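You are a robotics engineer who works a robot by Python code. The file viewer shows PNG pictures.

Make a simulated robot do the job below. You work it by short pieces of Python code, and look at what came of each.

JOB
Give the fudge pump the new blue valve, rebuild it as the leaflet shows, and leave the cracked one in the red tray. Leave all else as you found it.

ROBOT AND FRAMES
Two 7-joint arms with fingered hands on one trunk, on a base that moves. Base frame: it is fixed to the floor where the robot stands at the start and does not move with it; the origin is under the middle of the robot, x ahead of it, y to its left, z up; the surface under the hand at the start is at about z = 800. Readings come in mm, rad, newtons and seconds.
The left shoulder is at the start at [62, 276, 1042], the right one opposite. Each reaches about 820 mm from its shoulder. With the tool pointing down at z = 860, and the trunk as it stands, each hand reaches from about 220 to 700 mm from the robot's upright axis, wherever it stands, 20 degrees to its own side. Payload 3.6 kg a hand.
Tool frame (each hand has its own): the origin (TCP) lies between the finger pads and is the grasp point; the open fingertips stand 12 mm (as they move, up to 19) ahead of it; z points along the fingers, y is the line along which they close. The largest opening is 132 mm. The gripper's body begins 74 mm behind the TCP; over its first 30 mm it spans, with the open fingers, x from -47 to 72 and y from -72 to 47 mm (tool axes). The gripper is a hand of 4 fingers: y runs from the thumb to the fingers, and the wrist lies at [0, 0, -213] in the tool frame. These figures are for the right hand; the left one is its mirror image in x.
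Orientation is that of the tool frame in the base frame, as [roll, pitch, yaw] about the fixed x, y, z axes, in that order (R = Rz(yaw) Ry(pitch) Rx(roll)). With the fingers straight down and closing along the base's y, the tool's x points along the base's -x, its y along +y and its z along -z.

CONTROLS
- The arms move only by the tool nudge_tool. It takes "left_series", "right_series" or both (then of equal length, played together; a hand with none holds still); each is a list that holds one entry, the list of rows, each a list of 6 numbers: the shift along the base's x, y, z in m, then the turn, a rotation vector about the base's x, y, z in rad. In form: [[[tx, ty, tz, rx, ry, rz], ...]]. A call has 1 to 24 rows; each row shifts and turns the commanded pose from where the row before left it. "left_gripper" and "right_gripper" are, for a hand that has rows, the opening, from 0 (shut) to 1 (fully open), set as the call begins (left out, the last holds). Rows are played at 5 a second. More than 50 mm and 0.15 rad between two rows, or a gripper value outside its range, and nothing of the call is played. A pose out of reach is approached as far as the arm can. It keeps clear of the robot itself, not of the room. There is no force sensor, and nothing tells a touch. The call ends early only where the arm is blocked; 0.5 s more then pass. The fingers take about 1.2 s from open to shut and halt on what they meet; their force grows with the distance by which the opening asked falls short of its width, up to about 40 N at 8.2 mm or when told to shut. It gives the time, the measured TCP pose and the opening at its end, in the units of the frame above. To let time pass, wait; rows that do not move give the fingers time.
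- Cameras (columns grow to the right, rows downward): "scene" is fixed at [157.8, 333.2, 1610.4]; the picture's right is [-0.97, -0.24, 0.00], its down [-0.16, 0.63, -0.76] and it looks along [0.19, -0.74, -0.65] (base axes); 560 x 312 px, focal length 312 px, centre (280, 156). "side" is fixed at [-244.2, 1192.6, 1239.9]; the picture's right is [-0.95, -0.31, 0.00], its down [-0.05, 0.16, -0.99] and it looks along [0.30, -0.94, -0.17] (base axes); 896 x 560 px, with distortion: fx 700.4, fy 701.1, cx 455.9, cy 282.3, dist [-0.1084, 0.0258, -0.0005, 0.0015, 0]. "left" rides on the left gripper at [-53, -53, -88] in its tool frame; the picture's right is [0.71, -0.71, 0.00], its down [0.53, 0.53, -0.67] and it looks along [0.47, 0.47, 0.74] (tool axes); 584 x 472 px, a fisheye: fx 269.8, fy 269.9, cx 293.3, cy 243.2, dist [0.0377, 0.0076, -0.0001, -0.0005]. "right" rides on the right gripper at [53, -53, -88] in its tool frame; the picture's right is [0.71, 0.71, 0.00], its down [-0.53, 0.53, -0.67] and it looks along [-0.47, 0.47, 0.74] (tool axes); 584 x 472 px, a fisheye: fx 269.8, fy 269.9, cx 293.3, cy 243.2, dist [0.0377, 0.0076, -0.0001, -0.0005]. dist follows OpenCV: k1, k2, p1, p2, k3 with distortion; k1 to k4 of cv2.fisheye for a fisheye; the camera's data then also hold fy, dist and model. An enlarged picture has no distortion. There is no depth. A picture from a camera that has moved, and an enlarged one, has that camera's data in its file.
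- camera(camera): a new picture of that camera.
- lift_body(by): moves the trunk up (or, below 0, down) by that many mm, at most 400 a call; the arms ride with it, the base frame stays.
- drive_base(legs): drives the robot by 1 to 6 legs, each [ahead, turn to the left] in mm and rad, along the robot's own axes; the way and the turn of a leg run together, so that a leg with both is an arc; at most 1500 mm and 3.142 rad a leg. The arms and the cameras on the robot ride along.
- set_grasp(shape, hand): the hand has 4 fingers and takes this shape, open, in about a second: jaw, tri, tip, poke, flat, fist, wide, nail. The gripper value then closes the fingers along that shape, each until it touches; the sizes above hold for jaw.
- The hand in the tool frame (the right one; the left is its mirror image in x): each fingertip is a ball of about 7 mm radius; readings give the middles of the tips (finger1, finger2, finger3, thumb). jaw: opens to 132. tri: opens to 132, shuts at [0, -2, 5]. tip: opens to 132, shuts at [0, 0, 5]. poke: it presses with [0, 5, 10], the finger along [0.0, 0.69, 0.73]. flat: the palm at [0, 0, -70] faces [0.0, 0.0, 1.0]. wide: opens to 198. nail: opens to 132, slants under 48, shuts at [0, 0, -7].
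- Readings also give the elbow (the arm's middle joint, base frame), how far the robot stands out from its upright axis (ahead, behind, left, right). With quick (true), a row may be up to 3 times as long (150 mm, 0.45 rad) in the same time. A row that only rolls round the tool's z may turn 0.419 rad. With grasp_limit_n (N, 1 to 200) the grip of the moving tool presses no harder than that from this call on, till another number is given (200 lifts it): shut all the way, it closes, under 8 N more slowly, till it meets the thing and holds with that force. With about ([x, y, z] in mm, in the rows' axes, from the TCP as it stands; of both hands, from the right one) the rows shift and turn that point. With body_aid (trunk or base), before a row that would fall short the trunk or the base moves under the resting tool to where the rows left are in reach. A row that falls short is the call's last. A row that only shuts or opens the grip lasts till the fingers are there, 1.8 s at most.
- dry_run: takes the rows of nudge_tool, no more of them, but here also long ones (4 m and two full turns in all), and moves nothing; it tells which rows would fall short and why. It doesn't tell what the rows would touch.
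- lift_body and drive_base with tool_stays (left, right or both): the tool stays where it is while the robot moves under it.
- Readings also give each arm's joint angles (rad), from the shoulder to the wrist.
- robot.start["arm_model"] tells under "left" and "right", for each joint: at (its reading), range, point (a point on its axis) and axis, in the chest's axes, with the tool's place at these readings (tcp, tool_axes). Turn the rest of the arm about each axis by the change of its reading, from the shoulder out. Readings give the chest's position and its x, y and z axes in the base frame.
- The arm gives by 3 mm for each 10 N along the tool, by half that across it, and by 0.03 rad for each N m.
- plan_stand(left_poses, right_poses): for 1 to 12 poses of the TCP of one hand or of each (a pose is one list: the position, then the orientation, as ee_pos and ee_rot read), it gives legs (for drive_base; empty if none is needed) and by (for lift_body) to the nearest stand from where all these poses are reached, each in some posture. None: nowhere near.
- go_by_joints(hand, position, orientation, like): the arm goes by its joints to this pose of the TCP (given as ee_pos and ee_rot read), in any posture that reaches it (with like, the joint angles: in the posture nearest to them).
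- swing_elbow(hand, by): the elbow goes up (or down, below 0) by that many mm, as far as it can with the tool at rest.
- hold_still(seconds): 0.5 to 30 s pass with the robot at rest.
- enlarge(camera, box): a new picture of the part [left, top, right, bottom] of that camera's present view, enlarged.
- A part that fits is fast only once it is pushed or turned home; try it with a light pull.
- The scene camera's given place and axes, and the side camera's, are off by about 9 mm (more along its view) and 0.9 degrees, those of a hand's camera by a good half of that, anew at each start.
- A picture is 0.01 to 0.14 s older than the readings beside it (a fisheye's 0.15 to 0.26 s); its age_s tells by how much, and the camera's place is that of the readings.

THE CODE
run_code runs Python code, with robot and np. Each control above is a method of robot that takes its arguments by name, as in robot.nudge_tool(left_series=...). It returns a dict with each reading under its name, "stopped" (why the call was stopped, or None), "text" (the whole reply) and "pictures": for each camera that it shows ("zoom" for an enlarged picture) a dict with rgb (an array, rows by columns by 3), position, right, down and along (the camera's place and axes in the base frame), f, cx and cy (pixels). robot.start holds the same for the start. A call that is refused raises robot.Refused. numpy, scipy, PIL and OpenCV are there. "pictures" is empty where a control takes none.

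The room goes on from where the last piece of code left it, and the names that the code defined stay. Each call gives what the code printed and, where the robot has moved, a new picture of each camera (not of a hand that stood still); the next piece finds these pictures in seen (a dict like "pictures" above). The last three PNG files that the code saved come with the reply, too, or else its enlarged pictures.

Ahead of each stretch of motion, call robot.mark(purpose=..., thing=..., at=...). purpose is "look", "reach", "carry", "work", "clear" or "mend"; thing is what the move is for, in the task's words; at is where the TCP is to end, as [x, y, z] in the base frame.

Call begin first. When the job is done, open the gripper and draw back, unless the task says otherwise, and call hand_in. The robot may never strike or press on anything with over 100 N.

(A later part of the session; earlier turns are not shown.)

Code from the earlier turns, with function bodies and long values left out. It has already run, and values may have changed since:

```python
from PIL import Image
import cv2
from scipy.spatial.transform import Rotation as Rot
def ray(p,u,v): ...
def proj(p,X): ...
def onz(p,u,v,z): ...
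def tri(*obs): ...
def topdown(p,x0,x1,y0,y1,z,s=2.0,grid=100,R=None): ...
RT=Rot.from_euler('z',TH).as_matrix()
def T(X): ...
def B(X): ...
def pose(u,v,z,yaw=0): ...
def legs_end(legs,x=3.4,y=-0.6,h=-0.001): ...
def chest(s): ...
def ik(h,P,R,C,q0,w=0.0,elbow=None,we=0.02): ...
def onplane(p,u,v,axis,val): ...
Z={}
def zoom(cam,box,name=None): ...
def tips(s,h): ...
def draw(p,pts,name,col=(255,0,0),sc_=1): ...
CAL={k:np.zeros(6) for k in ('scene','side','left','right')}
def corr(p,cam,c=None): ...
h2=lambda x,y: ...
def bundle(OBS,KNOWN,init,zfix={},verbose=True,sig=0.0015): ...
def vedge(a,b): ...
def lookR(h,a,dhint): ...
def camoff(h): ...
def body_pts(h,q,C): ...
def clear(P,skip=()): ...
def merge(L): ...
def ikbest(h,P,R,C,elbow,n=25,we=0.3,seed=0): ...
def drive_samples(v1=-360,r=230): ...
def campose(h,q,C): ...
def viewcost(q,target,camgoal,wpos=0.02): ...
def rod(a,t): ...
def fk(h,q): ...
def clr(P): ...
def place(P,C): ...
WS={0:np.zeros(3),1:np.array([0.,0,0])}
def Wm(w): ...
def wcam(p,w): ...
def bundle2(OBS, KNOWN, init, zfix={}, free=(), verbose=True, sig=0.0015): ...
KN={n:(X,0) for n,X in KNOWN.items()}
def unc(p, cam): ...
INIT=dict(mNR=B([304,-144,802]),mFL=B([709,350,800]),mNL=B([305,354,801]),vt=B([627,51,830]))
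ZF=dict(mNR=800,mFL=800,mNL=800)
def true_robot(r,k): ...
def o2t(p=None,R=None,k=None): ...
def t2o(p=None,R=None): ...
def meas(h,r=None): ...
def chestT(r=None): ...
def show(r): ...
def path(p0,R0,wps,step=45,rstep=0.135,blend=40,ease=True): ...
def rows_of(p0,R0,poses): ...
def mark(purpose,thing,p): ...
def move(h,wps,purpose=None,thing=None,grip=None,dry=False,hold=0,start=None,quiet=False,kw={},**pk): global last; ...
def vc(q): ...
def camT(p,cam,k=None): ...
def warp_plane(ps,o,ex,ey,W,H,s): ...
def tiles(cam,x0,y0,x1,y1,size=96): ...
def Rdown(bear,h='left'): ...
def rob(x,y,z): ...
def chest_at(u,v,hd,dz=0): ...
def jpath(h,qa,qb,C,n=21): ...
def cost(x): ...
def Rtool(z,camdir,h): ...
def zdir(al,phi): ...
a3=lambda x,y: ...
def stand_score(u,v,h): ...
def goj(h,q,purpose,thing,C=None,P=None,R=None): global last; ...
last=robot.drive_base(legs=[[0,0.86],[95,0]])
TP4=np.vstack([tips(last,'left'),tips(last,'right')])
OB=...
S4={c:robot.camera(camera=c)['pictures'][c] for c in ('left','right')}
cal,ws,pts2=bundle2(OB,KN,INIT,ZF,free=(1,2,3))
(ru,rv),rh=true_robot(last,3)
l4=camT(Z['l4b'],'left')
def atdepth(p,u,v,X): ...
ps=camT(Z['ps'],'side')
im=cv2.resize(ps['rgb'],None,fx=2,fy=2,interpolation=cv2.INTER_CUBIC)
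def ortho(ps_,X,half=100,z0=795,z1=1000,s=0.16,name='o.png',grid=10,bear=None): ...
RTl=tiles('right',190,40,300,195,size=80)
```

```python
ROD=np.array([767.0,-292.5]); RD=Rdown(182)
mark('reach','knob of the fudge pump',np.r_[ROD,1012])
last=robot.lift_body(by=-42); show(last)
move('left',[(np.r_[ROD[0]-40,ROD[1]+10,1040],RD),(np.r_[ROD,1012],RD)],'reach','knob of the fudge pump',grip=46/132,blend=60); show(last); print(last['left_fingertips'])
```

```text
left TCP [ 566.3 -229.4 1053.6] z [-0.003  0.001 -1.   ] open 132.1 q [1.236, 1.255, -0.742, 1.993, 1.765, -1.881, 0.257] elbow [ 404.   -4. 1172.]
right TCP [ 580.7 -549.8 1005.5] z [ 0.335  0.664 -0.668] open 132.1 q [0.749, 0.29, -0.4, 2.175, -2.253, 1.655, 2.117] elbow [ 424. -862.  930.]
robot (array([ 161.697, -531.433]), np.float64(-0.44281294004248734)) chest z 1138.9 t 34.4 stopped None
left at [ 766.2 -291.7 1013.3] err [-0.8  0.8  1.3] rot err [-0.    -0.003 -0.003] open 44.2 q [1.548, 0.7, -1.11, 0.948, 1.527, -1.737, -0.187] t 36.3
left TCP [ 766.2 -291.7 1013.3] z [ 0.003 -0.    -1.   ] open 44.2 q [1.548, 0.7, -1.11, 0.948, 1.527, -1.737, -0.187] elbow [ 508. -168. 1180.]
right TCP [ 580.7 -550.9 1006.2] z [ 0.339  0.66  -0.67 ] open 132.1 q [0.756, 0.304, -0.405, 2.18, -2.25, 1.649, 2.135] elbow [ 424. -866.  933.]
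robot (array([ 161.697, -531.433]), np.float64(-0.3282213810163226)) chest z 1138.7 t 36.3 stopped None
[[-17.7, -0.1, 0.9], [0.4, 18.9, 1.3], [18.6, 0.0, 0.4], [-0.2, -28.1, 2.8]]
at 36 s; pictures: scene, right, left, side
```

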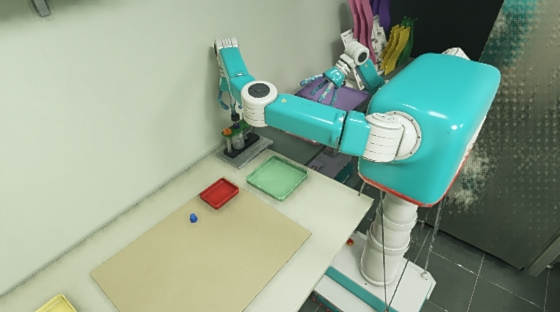

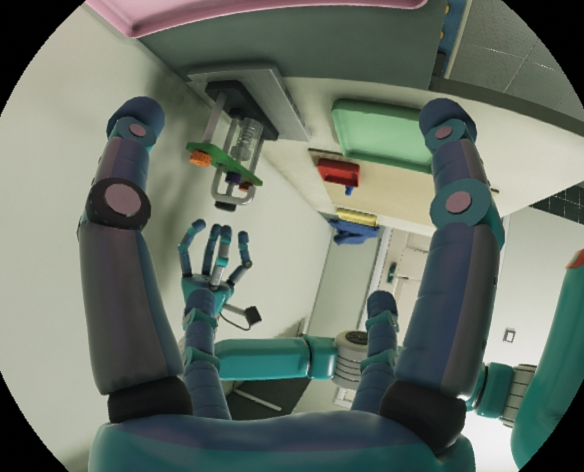

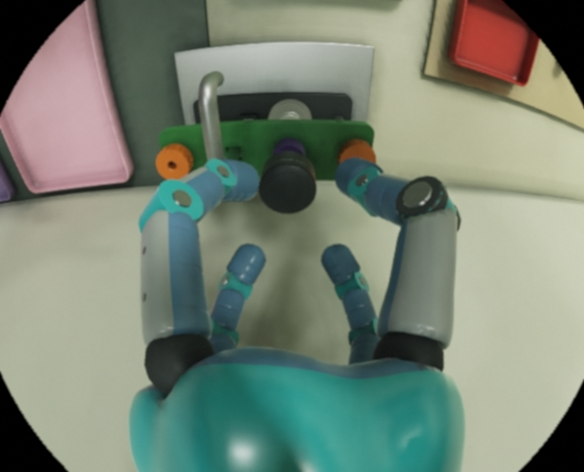

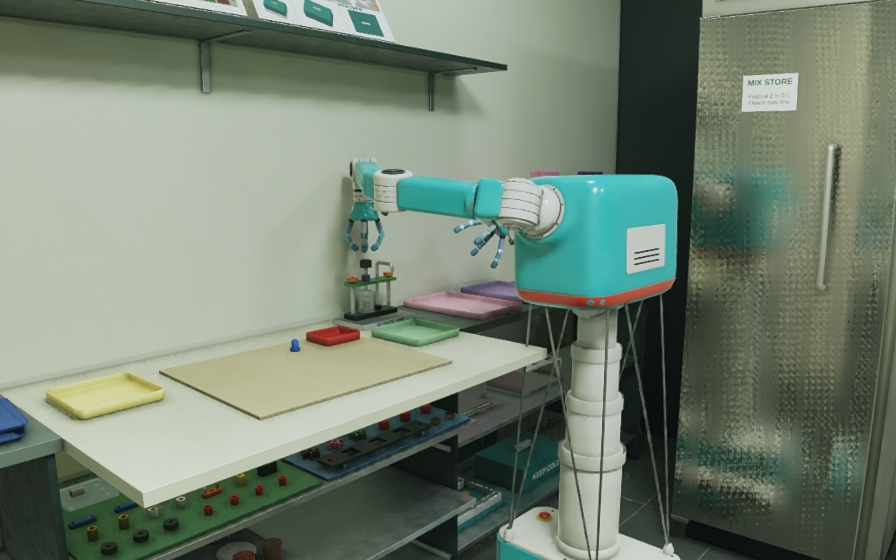

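```python
def tipsT(h,r=None):
    r=r or last; p,R=meas(h,r); return np.array(r[h+'_fingertips'])@R.T+p
def ztile(cam,X,half=90,z0=880,z1=1100,size=None):
    """enlarged pictures that cover an upright window around X"""
    p=camT(robot.camera(camera=cam)['pictures'][cam],cam); X=np.array([X[0],X[1],0.]); n=X-p['position']; n[2]=0; n/=np.linalg.norm(n); ex=np.array([n[1],-n[0],0])
    uv=proj(p,[X+a*ex+[0,0,z] for a in (-half,0,half) for z in (z0,(z0+z1)/2,z1)]); H,W=p['rgb'].shape[:2]
    x0,y0=np.maximum(uv.min(0)-3,0); x1,y1=np.minimum(uv.max(0)+3,[W,H])
    if cam in('side','scene'): return [camT(zoom(cam,[x0,y0,x1,y1]),cam)]
    sz=size or max(97,max(x1-x0,y1-y0)/2+6); L=[]
    xs=[(x0+x1-sz)/2] if x1-x0<=sz else np.linspace(x0,x1-sz,int(np.ceil((x1-x0)/(sz-6))))
    ys=[(y0+y1-sz)/2] if y1-y0<=sz else np.linspace(y0,y1-sz,int(np.ceil((y1-y0)/(sz-6))))
    for x in xs:
        for y in ys:
            x=min(max(x,0),W-sz); y=min(max(y,0),H-sz); L.append(camT(zoom(cam,[x,y,x+sz,y+sz]),cam))
    return L
def view(cam,X,half=70,z0=900,z1=1100,s=0.2,pts=None,name=None,grid=10):
    L=ztile(cam,X,half,z0,z1); X=np.array([X[0],X[1],0.])
    im,ex=ortho(L,X,half,z0,z1,s,name=None,grid=grid)
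    if pts is not None:
        o=L[0]['position']; n=np.array([-ex[1],ex[0],0])
        for i,P in enumerate(np.atleast_2d(pts)):
            Q=o+(P-o)*((X-o)@n)/((P-o)@n); c=(int(round(((Q-X)@ex+half)/s)),int(round((z1-Q[2])/s)))
            cv2.drawMarker(im,c,(255,255,0),cv2.MARKER_TILTED_CROSS,10,1); cv2.putText(im,str(i),(c[0]+6,c[1]-4),0,0.45,(255,255,0),1)
    if name: Image.fromarray(im).save(name)
    return im
def both(X,name='a.png',**k):
    a=view('side',X,**k); b=view('right',X,**k); Image.fromarray(np.hstack([a,b])).save(name)
both(ROD,pts=np.vstack([tipsT('left'),meas('left')[0]]))
Z['l5']=zoom('left',[150,30,430,290]); Image.fromarray(Z['l5']['rgb']).save('b.png')
```

```text
at 36 s; pictures: a.png, b.png
```

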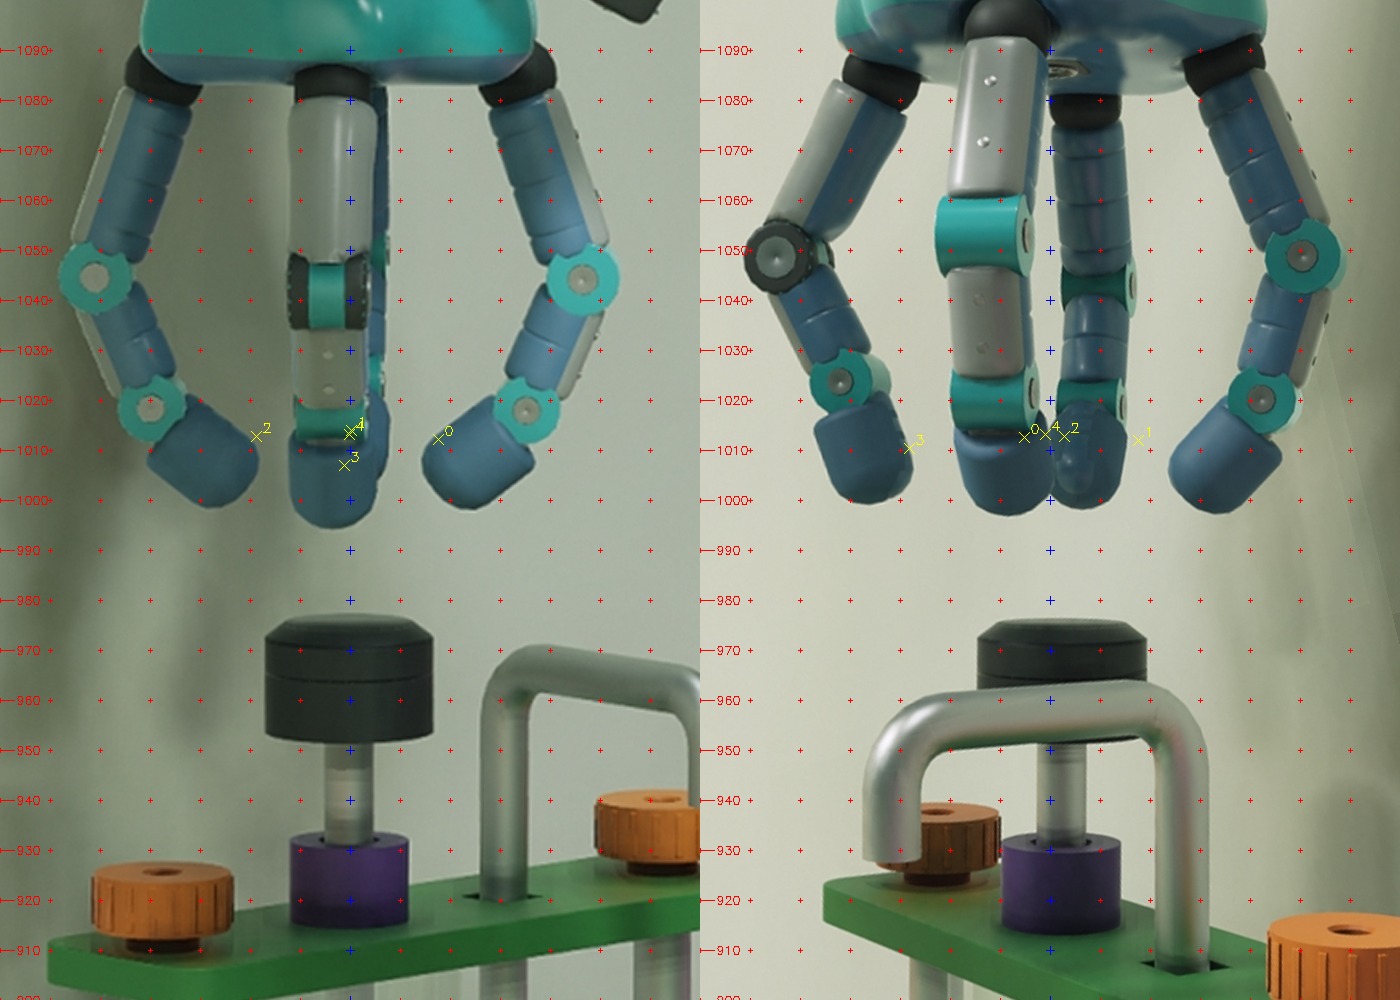

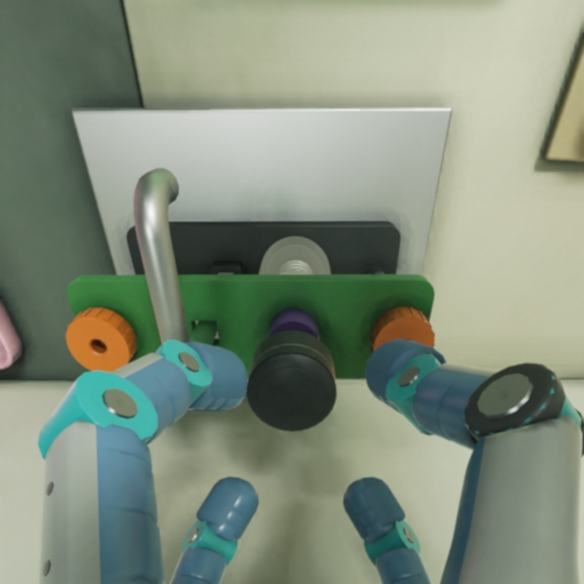

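```python
r=robot.camera(camera='left'); print(r['text'])
both(ROD,pts=np.vstack([tipsT('left',r),meas('left',r)[0]]) if 'left_fingertips' in r else None,z0=960)
Z['l5']=zoom('left',[150,100,450,400]); Image.fromarray(Z['l5']['rgb']).save('b.png')
```

```text
taken
at 36 s; pictures: a.png, b.png
```

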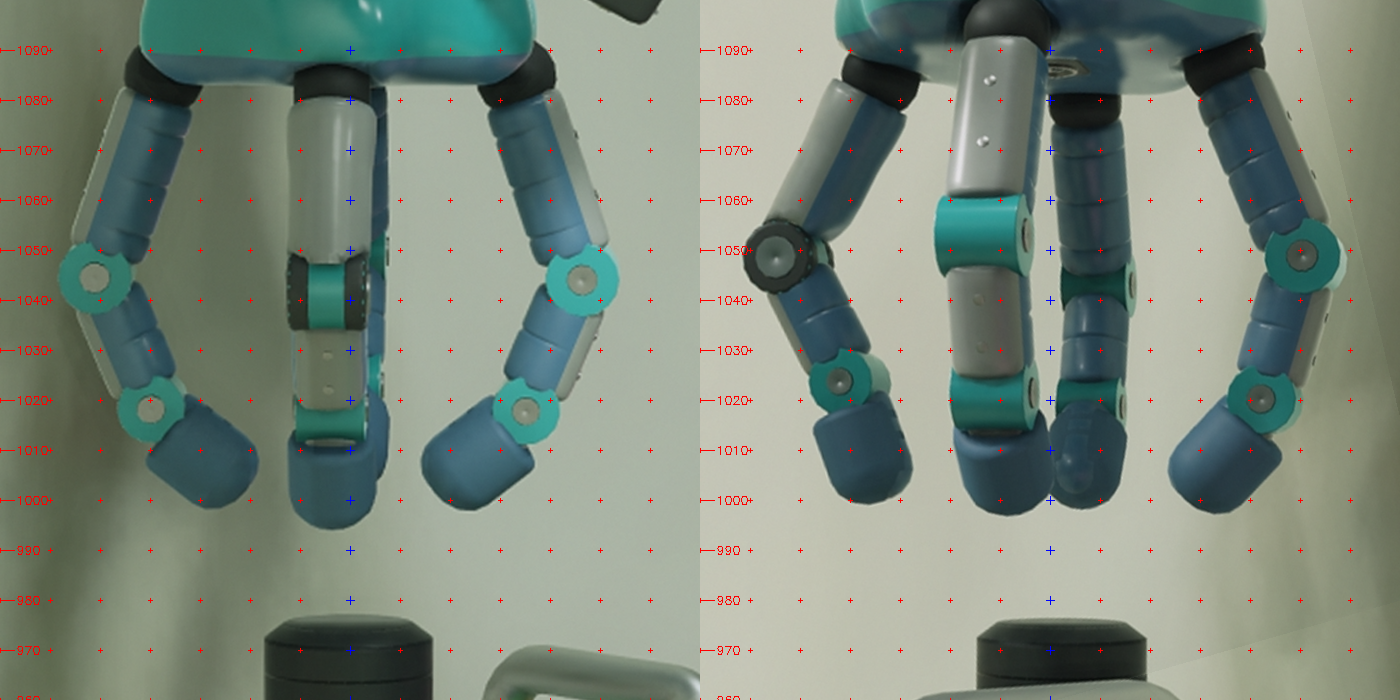

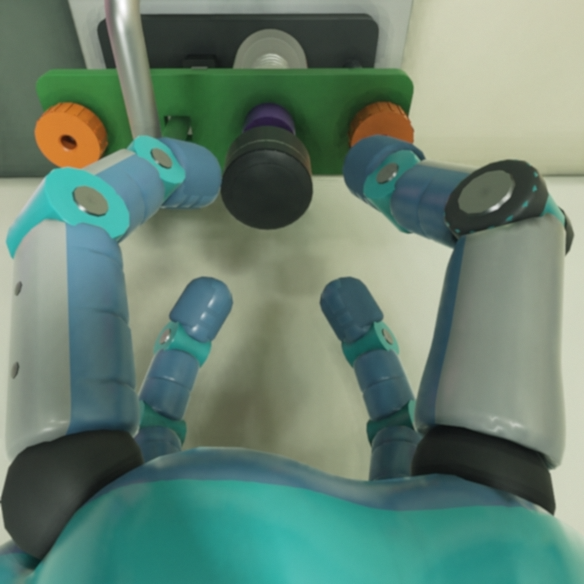

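```python
lz=camT(Z['l5'],'left'); p,R=meas('left')
for n,uv,ax in (('f1',(192,172),0),('f2',(208,302),1),('f3',(346,302),0),('th',(376,166),1)):
    o,d=ray(lz,*uv); o=R.T@(o-p); d=R.T@d; other=1-ax
    X=o+d*(0-o[other])/d[other]; X2=o+d*(5-o[2])/d[2]; print(n,X.round(1),X2.round(1))
print(R.T@(lz['position']-p), CAL['left'])
for c in ('side','right'):
    q=camT(robot.camera(camera=c)['pictures'][c],c); print(c,q['position'],np.linalg.norm(q['position'][:2]-ROD))
print(R)
```

```text
f1 [-30.7   0.   16.3] [-33.2  -6.    5. ]
f2 [ 0.  28.8  5.3] [-0.2 28.6  5. ]
f3 [38.8  0.  12.1] [32.5 -3.9  5. ]
th [  0.  -40.3   6.5] [ -0.8 -40.6   5. ]
[-55.29  -58.948 -94.402] [ 0.001 -0.001  0.002  1.744 -0.577 -8.66 ]
side [-708.294  980.604 1233.358] 1948.6623697130724
right [ 551.689 -657.737 1008.425] 423.977319384077
[[ 0.684  0.729  0.003]
 [ 0.729 -0.684 -0.   ]
 [ 0.002  0.003 -1.   ]]
at 36 s; pictures: none, as the robot has not moved
```

```python
last=robot.hold_still(seconds=0.6); show(last); print(last['left_fingertips'])
both(ROD,pts=np.vstack([tipsT('left'),meas('left')[0]]),z0=960)
```

```text
left TCP [ 766.2 -291.7 1013.1] z [ 0.003 -0.    -1.   ] open 47.5 q [1.548, 0.7, -1.11, 0.951, 1.527, -1.737, -0.185] elbow [ 508. -166. 1180.]
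right TCP [ 581.  -550.9 1006. ] z [ 0.343  0.66  -0.669] open 132.1 q [0.756, 0.304, -0.405, 2.18, -2.25, 1.649, 2.135] elbow [ 424. -866.  933.]
robot (array([ 161.738, -531.525]), np.float64(-0.3282213810163226)) chest z 1138.7 t 36.9 stopped None
[[-29.1, -0.1, 4.9], [0.1, 29.2, 5.4], [29.5, -0.6, 5.2], [-0.4, -29.6, 4.8]]
at 37 s; pictures: scene, side, a.png
```

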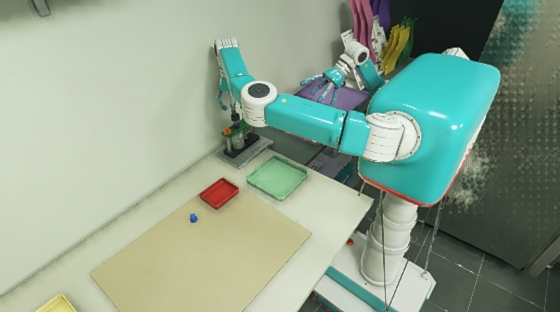

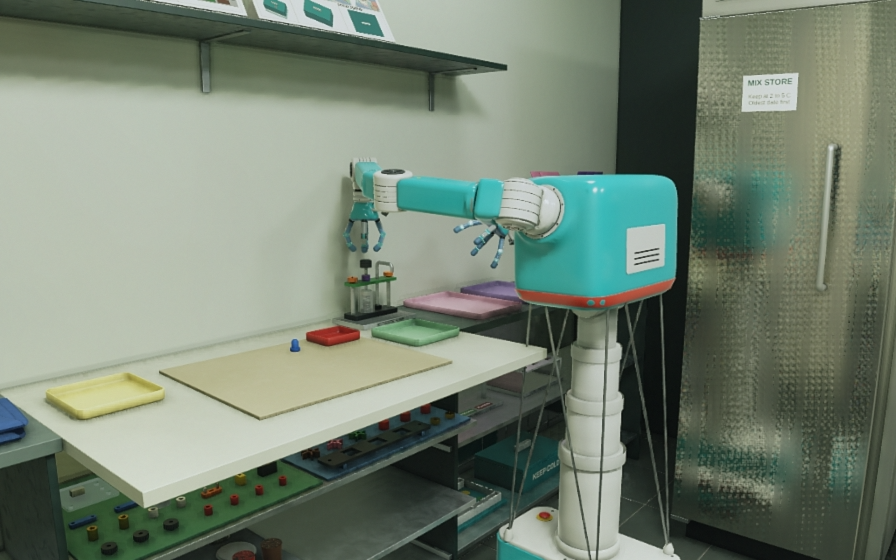

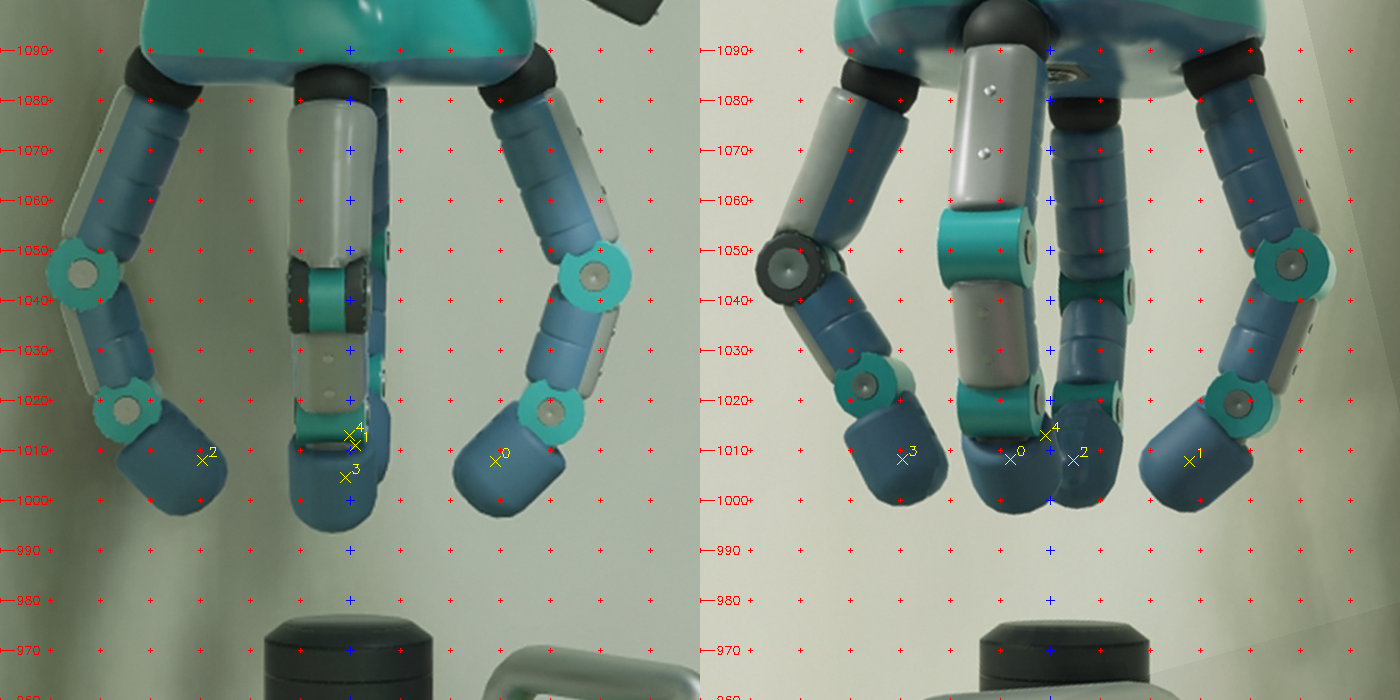

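```python
CMD={'left':(np.r_[ROD,1012.],RD),'right':meas('right')}
LOG=[]
def rowsfor(h,wps,**pk):
    p0,R0=CMD[h]; poses=path(p0,R0,wps,**pk) if wps else []
    return rows_of(p0,R0,poses),(poses[-1] if poses else (p0,R0))
def play(h,rows,end,grip=None,quiet=False,**kw):
    global last
    for i in range(0,len(rows),24):
        a={h+'_series':[rows[i:i+24]]}
        if i==0:
            a.update(kw)
            if grip is not None: a[h+'_gripper']=float(np.clip(grip/132,0,1))
        last=robot.nudge_tool(**a)
        if last['stopped']:
            print('STOPPED:',last['stopped']); CMD[h]=meas(h); break
    else: CMD[h]=(np.array(end[0],float),end[1])
    p,R=meas(h); LOG.append((h,end,last))
    if not quiet: print(h,'cmd',np.round(end[0],1),'meas-cmd',(p-end[0]).round(1),'rot',Rot.from_matrix(R@end[1].T).as_rotvec().round(3),'open',last[h+'_opening'],'tips',last[h+'_fingertips'],'q',np.round(last[h+'_joint angles'],2),'t',last['time'])
    return not last['stopped']
def mv(h,wps,purpose=None,thing=None,grip=None,hold=0,pre=0,quiet=False,kw={},**pk):
    rows,end=rowsfor(h,wps,**pk); rows=[[0.]*6]*pre+rows+[[0.]*6]*hold
    if purpose: mark(purpose,thing,end[0])
    return play(h,rows,end,grip,quiet,**kw)
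def grip(h,w,purpose=None,thing=None,force=None,n=1):
    return mv(h,[],purpose,thing,grip=w,hold=n,kw=({'grasp_limit_n':force} if force else {}))
RK=Rdown(166); AXL=np.array([769.1,-296.7])
mv('left',[(np.r_[AXL,996],RK),(np.r_[AXL,966],RK)],'reach','knob of the fudge pump',step=14,rstep=0.1,blend=4,hold=1)
both(ROD,pts=np.vstack([tipsT('left'),meas('left')[0]]),z0=900,z1=1020,s=0.16)
Image.fromarray(zoom('left',[190,110,400,320])['rgb']).save('b.png')
```

```text
left cmd [ 769.1 -296.7  966. ] meas-cmd [-0.6 -0.4  0. ] rot [-0.002  0.     0.001] open 46.1 tips [[-30.3, 0.1, 4.8], [0.0, 29.9, 4.6], [30.3, 0.0, 5.5], [-0.4, -29.6, 4.8]] q [ 1.5   0.68 -1.16  0.96  1.53 -1.65 -0.45] t 38.5
at 38 s; pictures: scene, left, side, a.png, b.png
```

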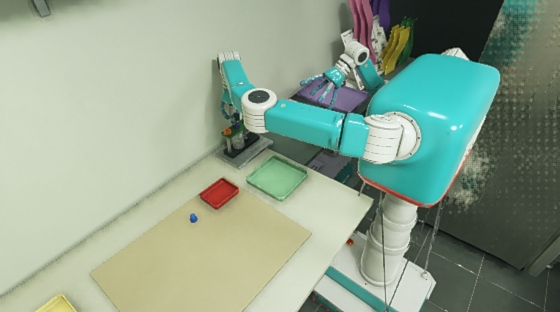

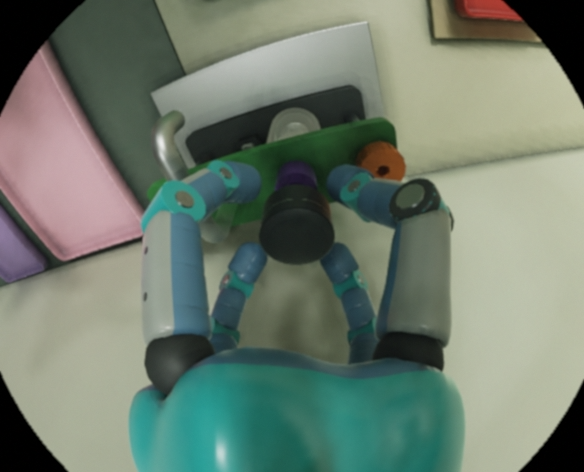

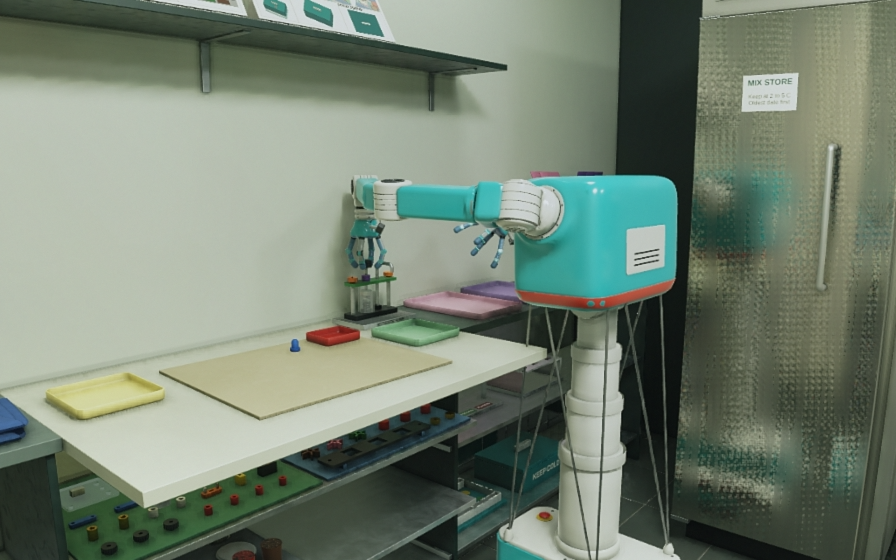

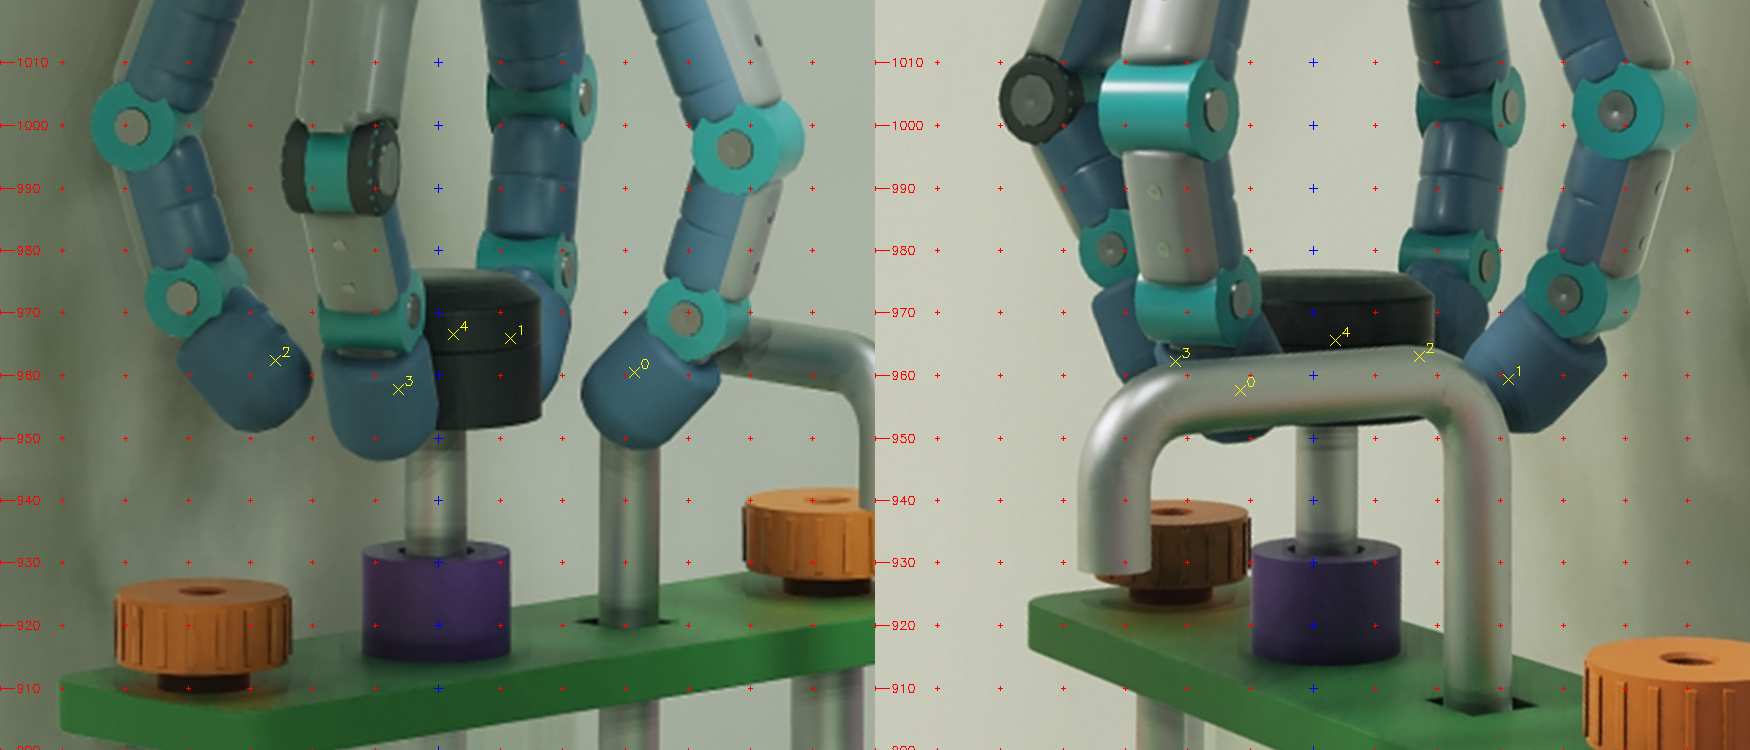

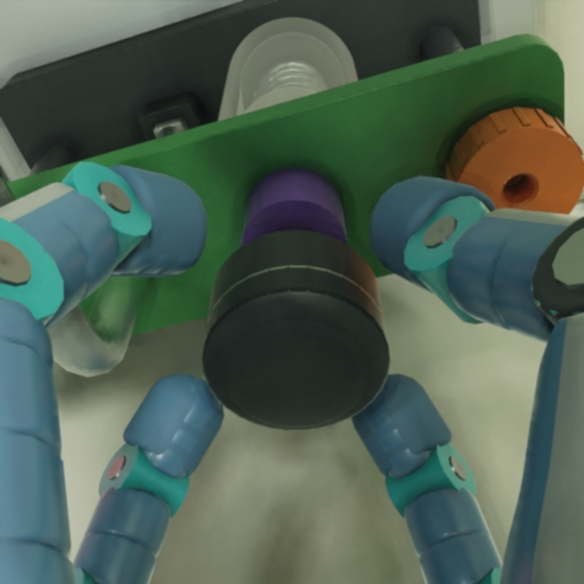

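```python
AXL=np.array([769.2,-294.9])
mv('left',[(np.r_[AXL,966.5],RK)],'reach','knob of the fudge pump',grip=0,hold=6,kw=dict(grasp_limit_n=35))
def held(h,r=None):
    r=r or last; t=np.array(r[h+'_fingertips']); return np.array([(t[0,0]+t[2,0])/2,(t[1,1]+t[3,1])/2,t[:,2].mean()]),abs(t[0,0]-t[2,0]),abs(t[1,1]-t[3,1])
print(held('left'))
both(ROD,pts=np.vstack([tipsT('left'),meas('left')[0]]),z0=790,z1=1010,s=0.25,half=110)
Z['knob_on']=zoom('left',[190,110,400,320]);Image.fromarray(Z['knob_on']['rgb']).save('b.png')
```

```text
left cmd [ 769.2 -294.9  966.5] meas-cmd [-1.1 -0.1 -2.5] rot [-0.003  0.002  0.004] open 27.8 tips [[-19.1, 0.4, 3.7], [0.6, 19.6, 5.1], [19.4, 1.4, 5.1], [0.1, -19.5, 4.1]] q [ 1.49  0.68 -1.16  0.96  1.53 -1.65 -0.45] t 40.0
(array([0.15, 0.05, 4.5 ]), np.float64(38.5), np.float64(39.1))
at 40 s; pictures: scene, left, side, a.png, b.png
```

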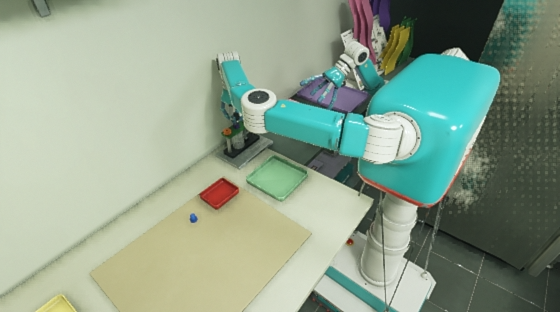

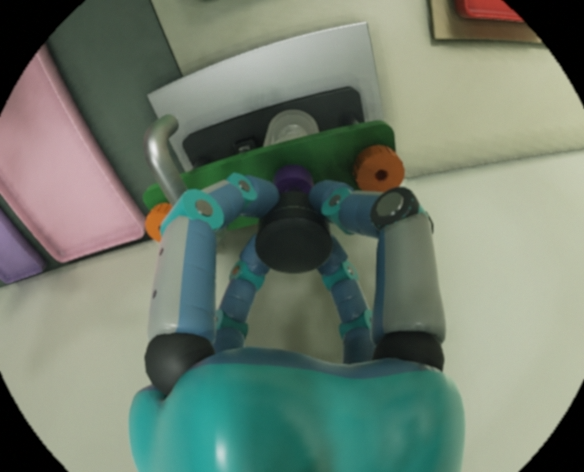

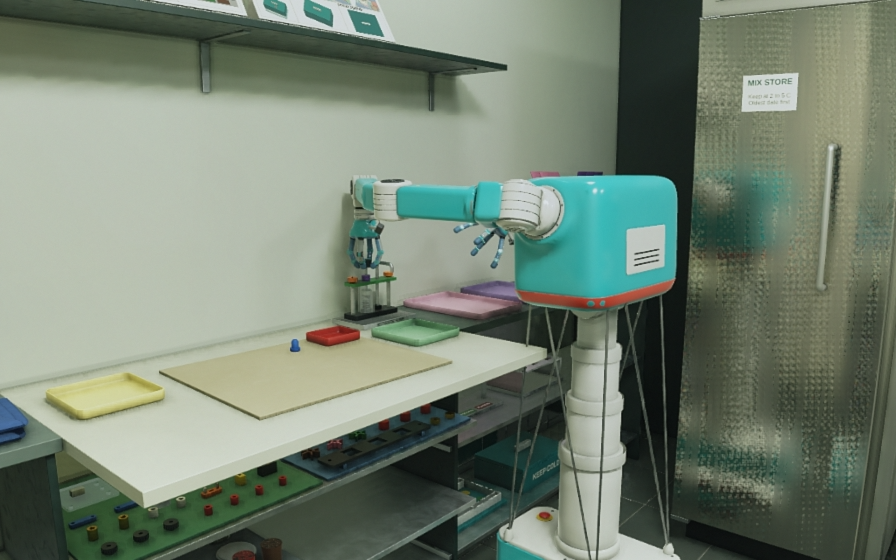

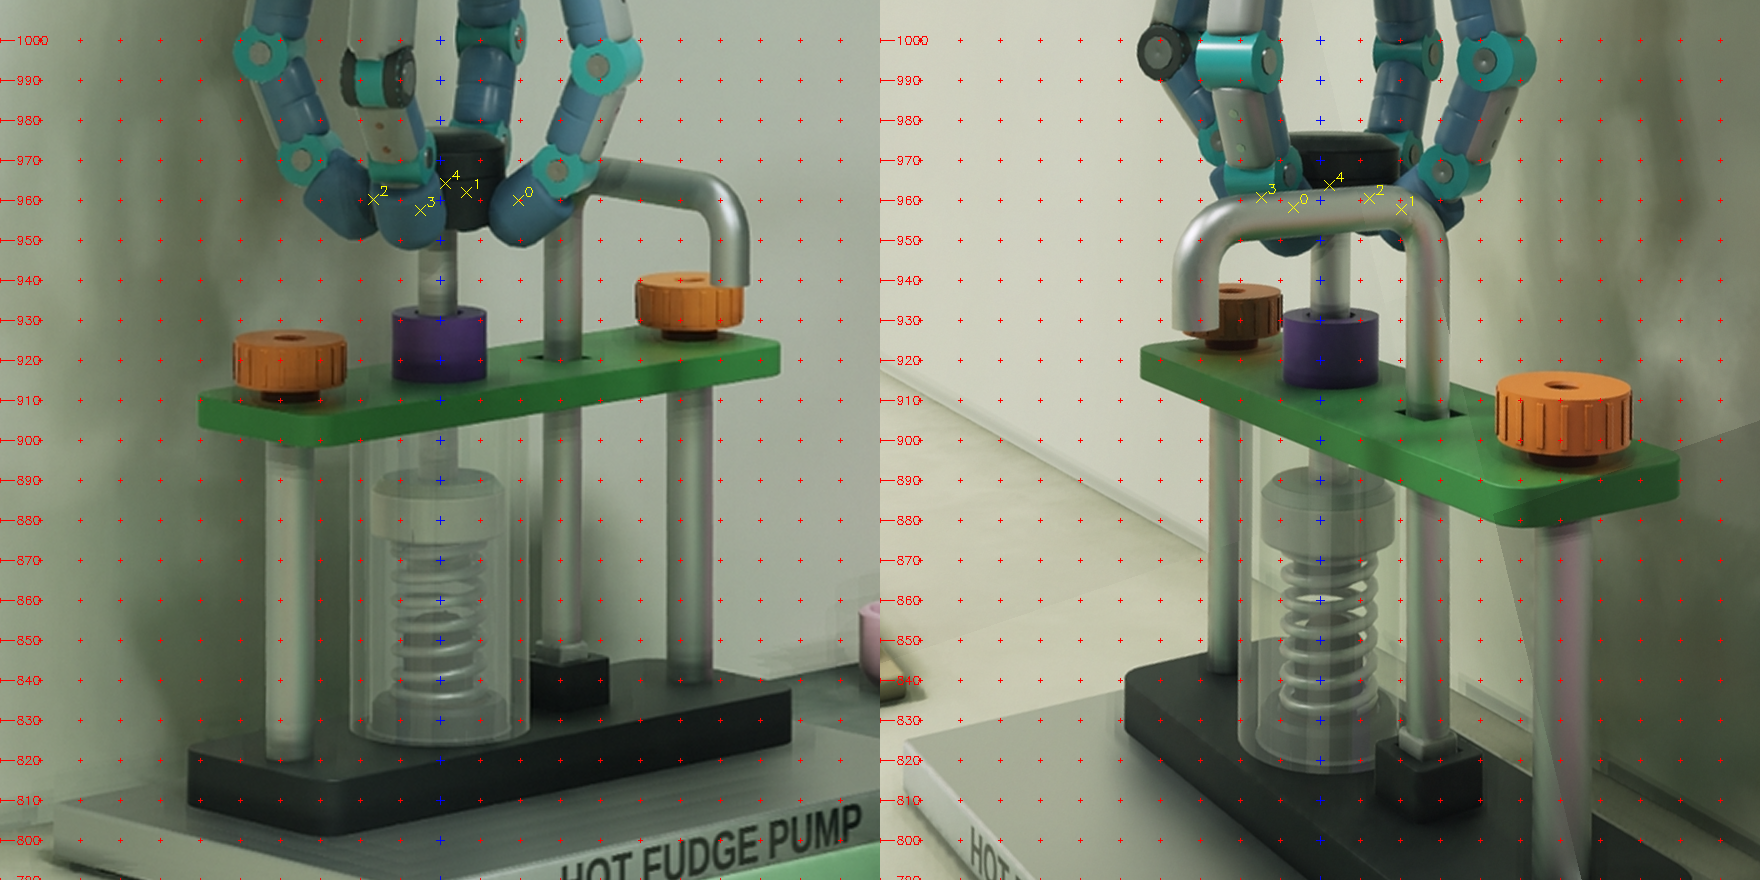

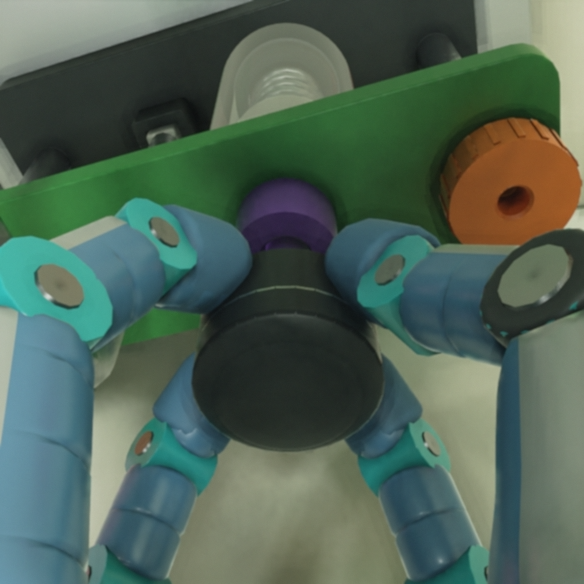

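```python
mv('left',[(np.r_[AXL,992],RK)],'work','knob of the fudge pump',step=5,hold=1); print(held('left'))
both(ROD,z0=790,z1=1030,s=0.25,half=110)
```

```text
left cmd [ 769.2 -294.9  992. ] meas-cmd [-1.2  0.7 -1.2] rot [-0.003  0.002  0.004] open 27.8 tips [[-19.1, 0.4, 3.7], [0.6, 19.6, 5.1], [19.4, 1.4, 5.1], [0.1, -19.5, 4.1]] q [ 1.53  0.69 -1.15  0.94  1.54 -1.7  -0.46] t 41.8
(array([0.15, 0.05, 4.5 ]), np.float64(38.5), np.float64(39.1))
at 42 s; pictures: scene, left, side, a.png
```

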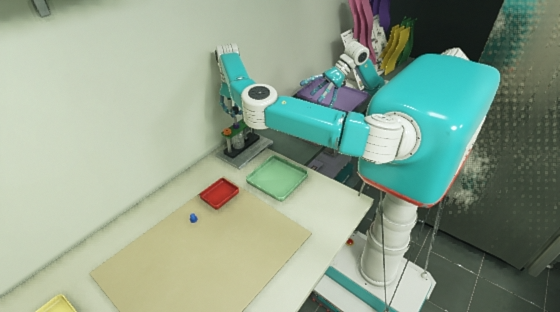

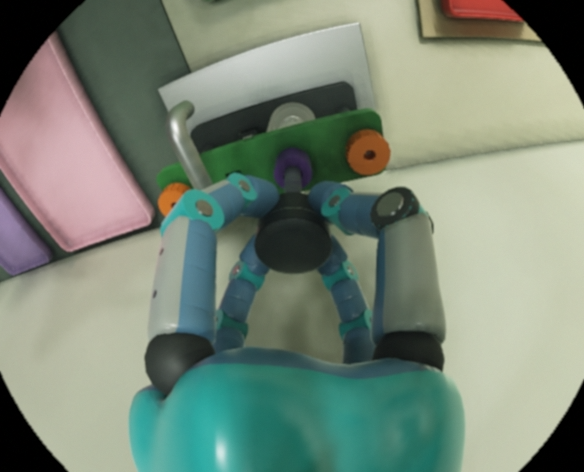

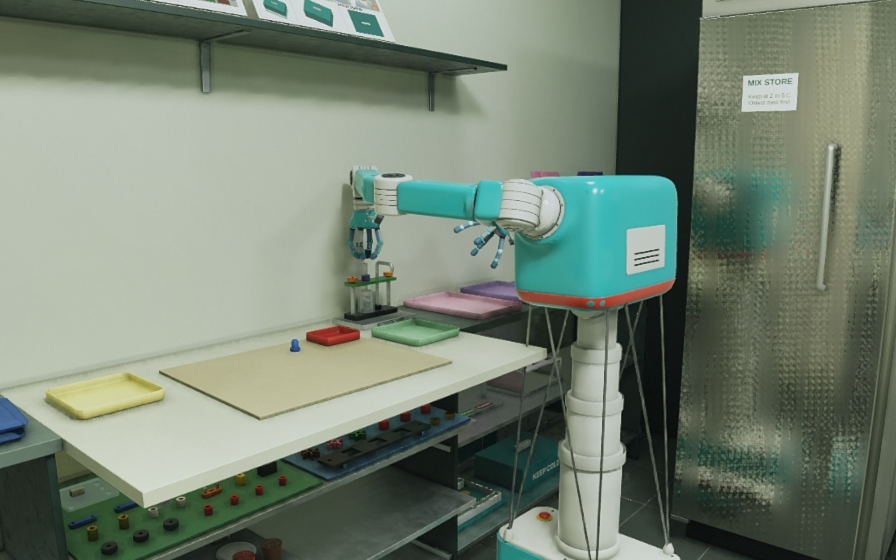

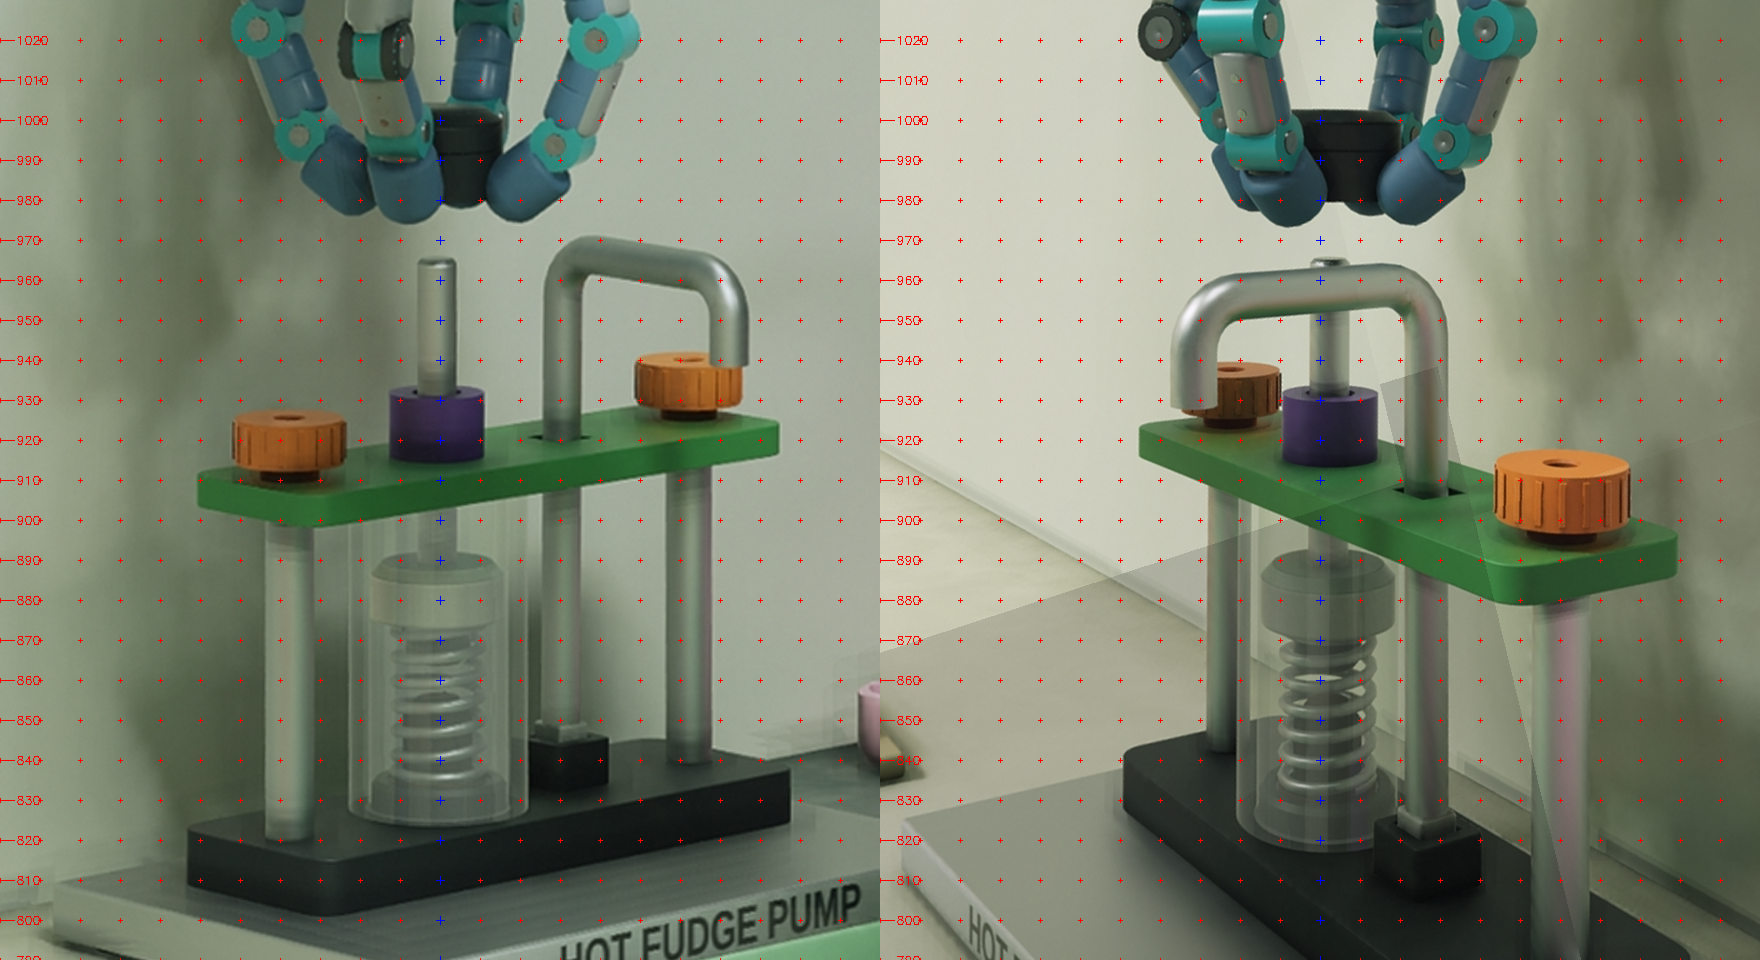

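```python
PARK=dict(knob=np.array([580.,-230]),collar=np.array([580.,-301]),nutL=np.array([510.,-230]),nutR=np.array([510.,-301]))
k=PARK['knob']
mv('left',[(np.r_[AXL+[-15,5],1004],RK),(np.r_[680,-255,995],Rdown(174)),(np.r_[k,900],RD),(np.r_[k,836],RD)],'carry','knob of the fudge pump',blend=60,quiet=True)
mv('left',[(np.r_[k,821],RD)],'carry','knob of the fudge pump',step=6,hold=1); print(held('left'))
both(k,z0=780,z1=880,s=0.16,half=70)
```

```text
left cmd [ 580. -230.  821.] meas-cmd [ 1.6 -0.8 -0.4] rot [ 0.001 -0.002 -0.002] open 28.1 tips [[-19.1, 0.4, 3.7], [0.3, 18.3, 3.4], [19.4, 1.4, 5.1], [0.1, -19.5, 4.1]] q [ 1.    1.15 -1.18  1.93  1.35 -1.37  0.24] t 46.1
(array([ 0.15 , -0.6  ,  4.075]), np.float64(38.5), np.float64(37.8))
at 46 s; pictures: scene, left, side, a.png
```

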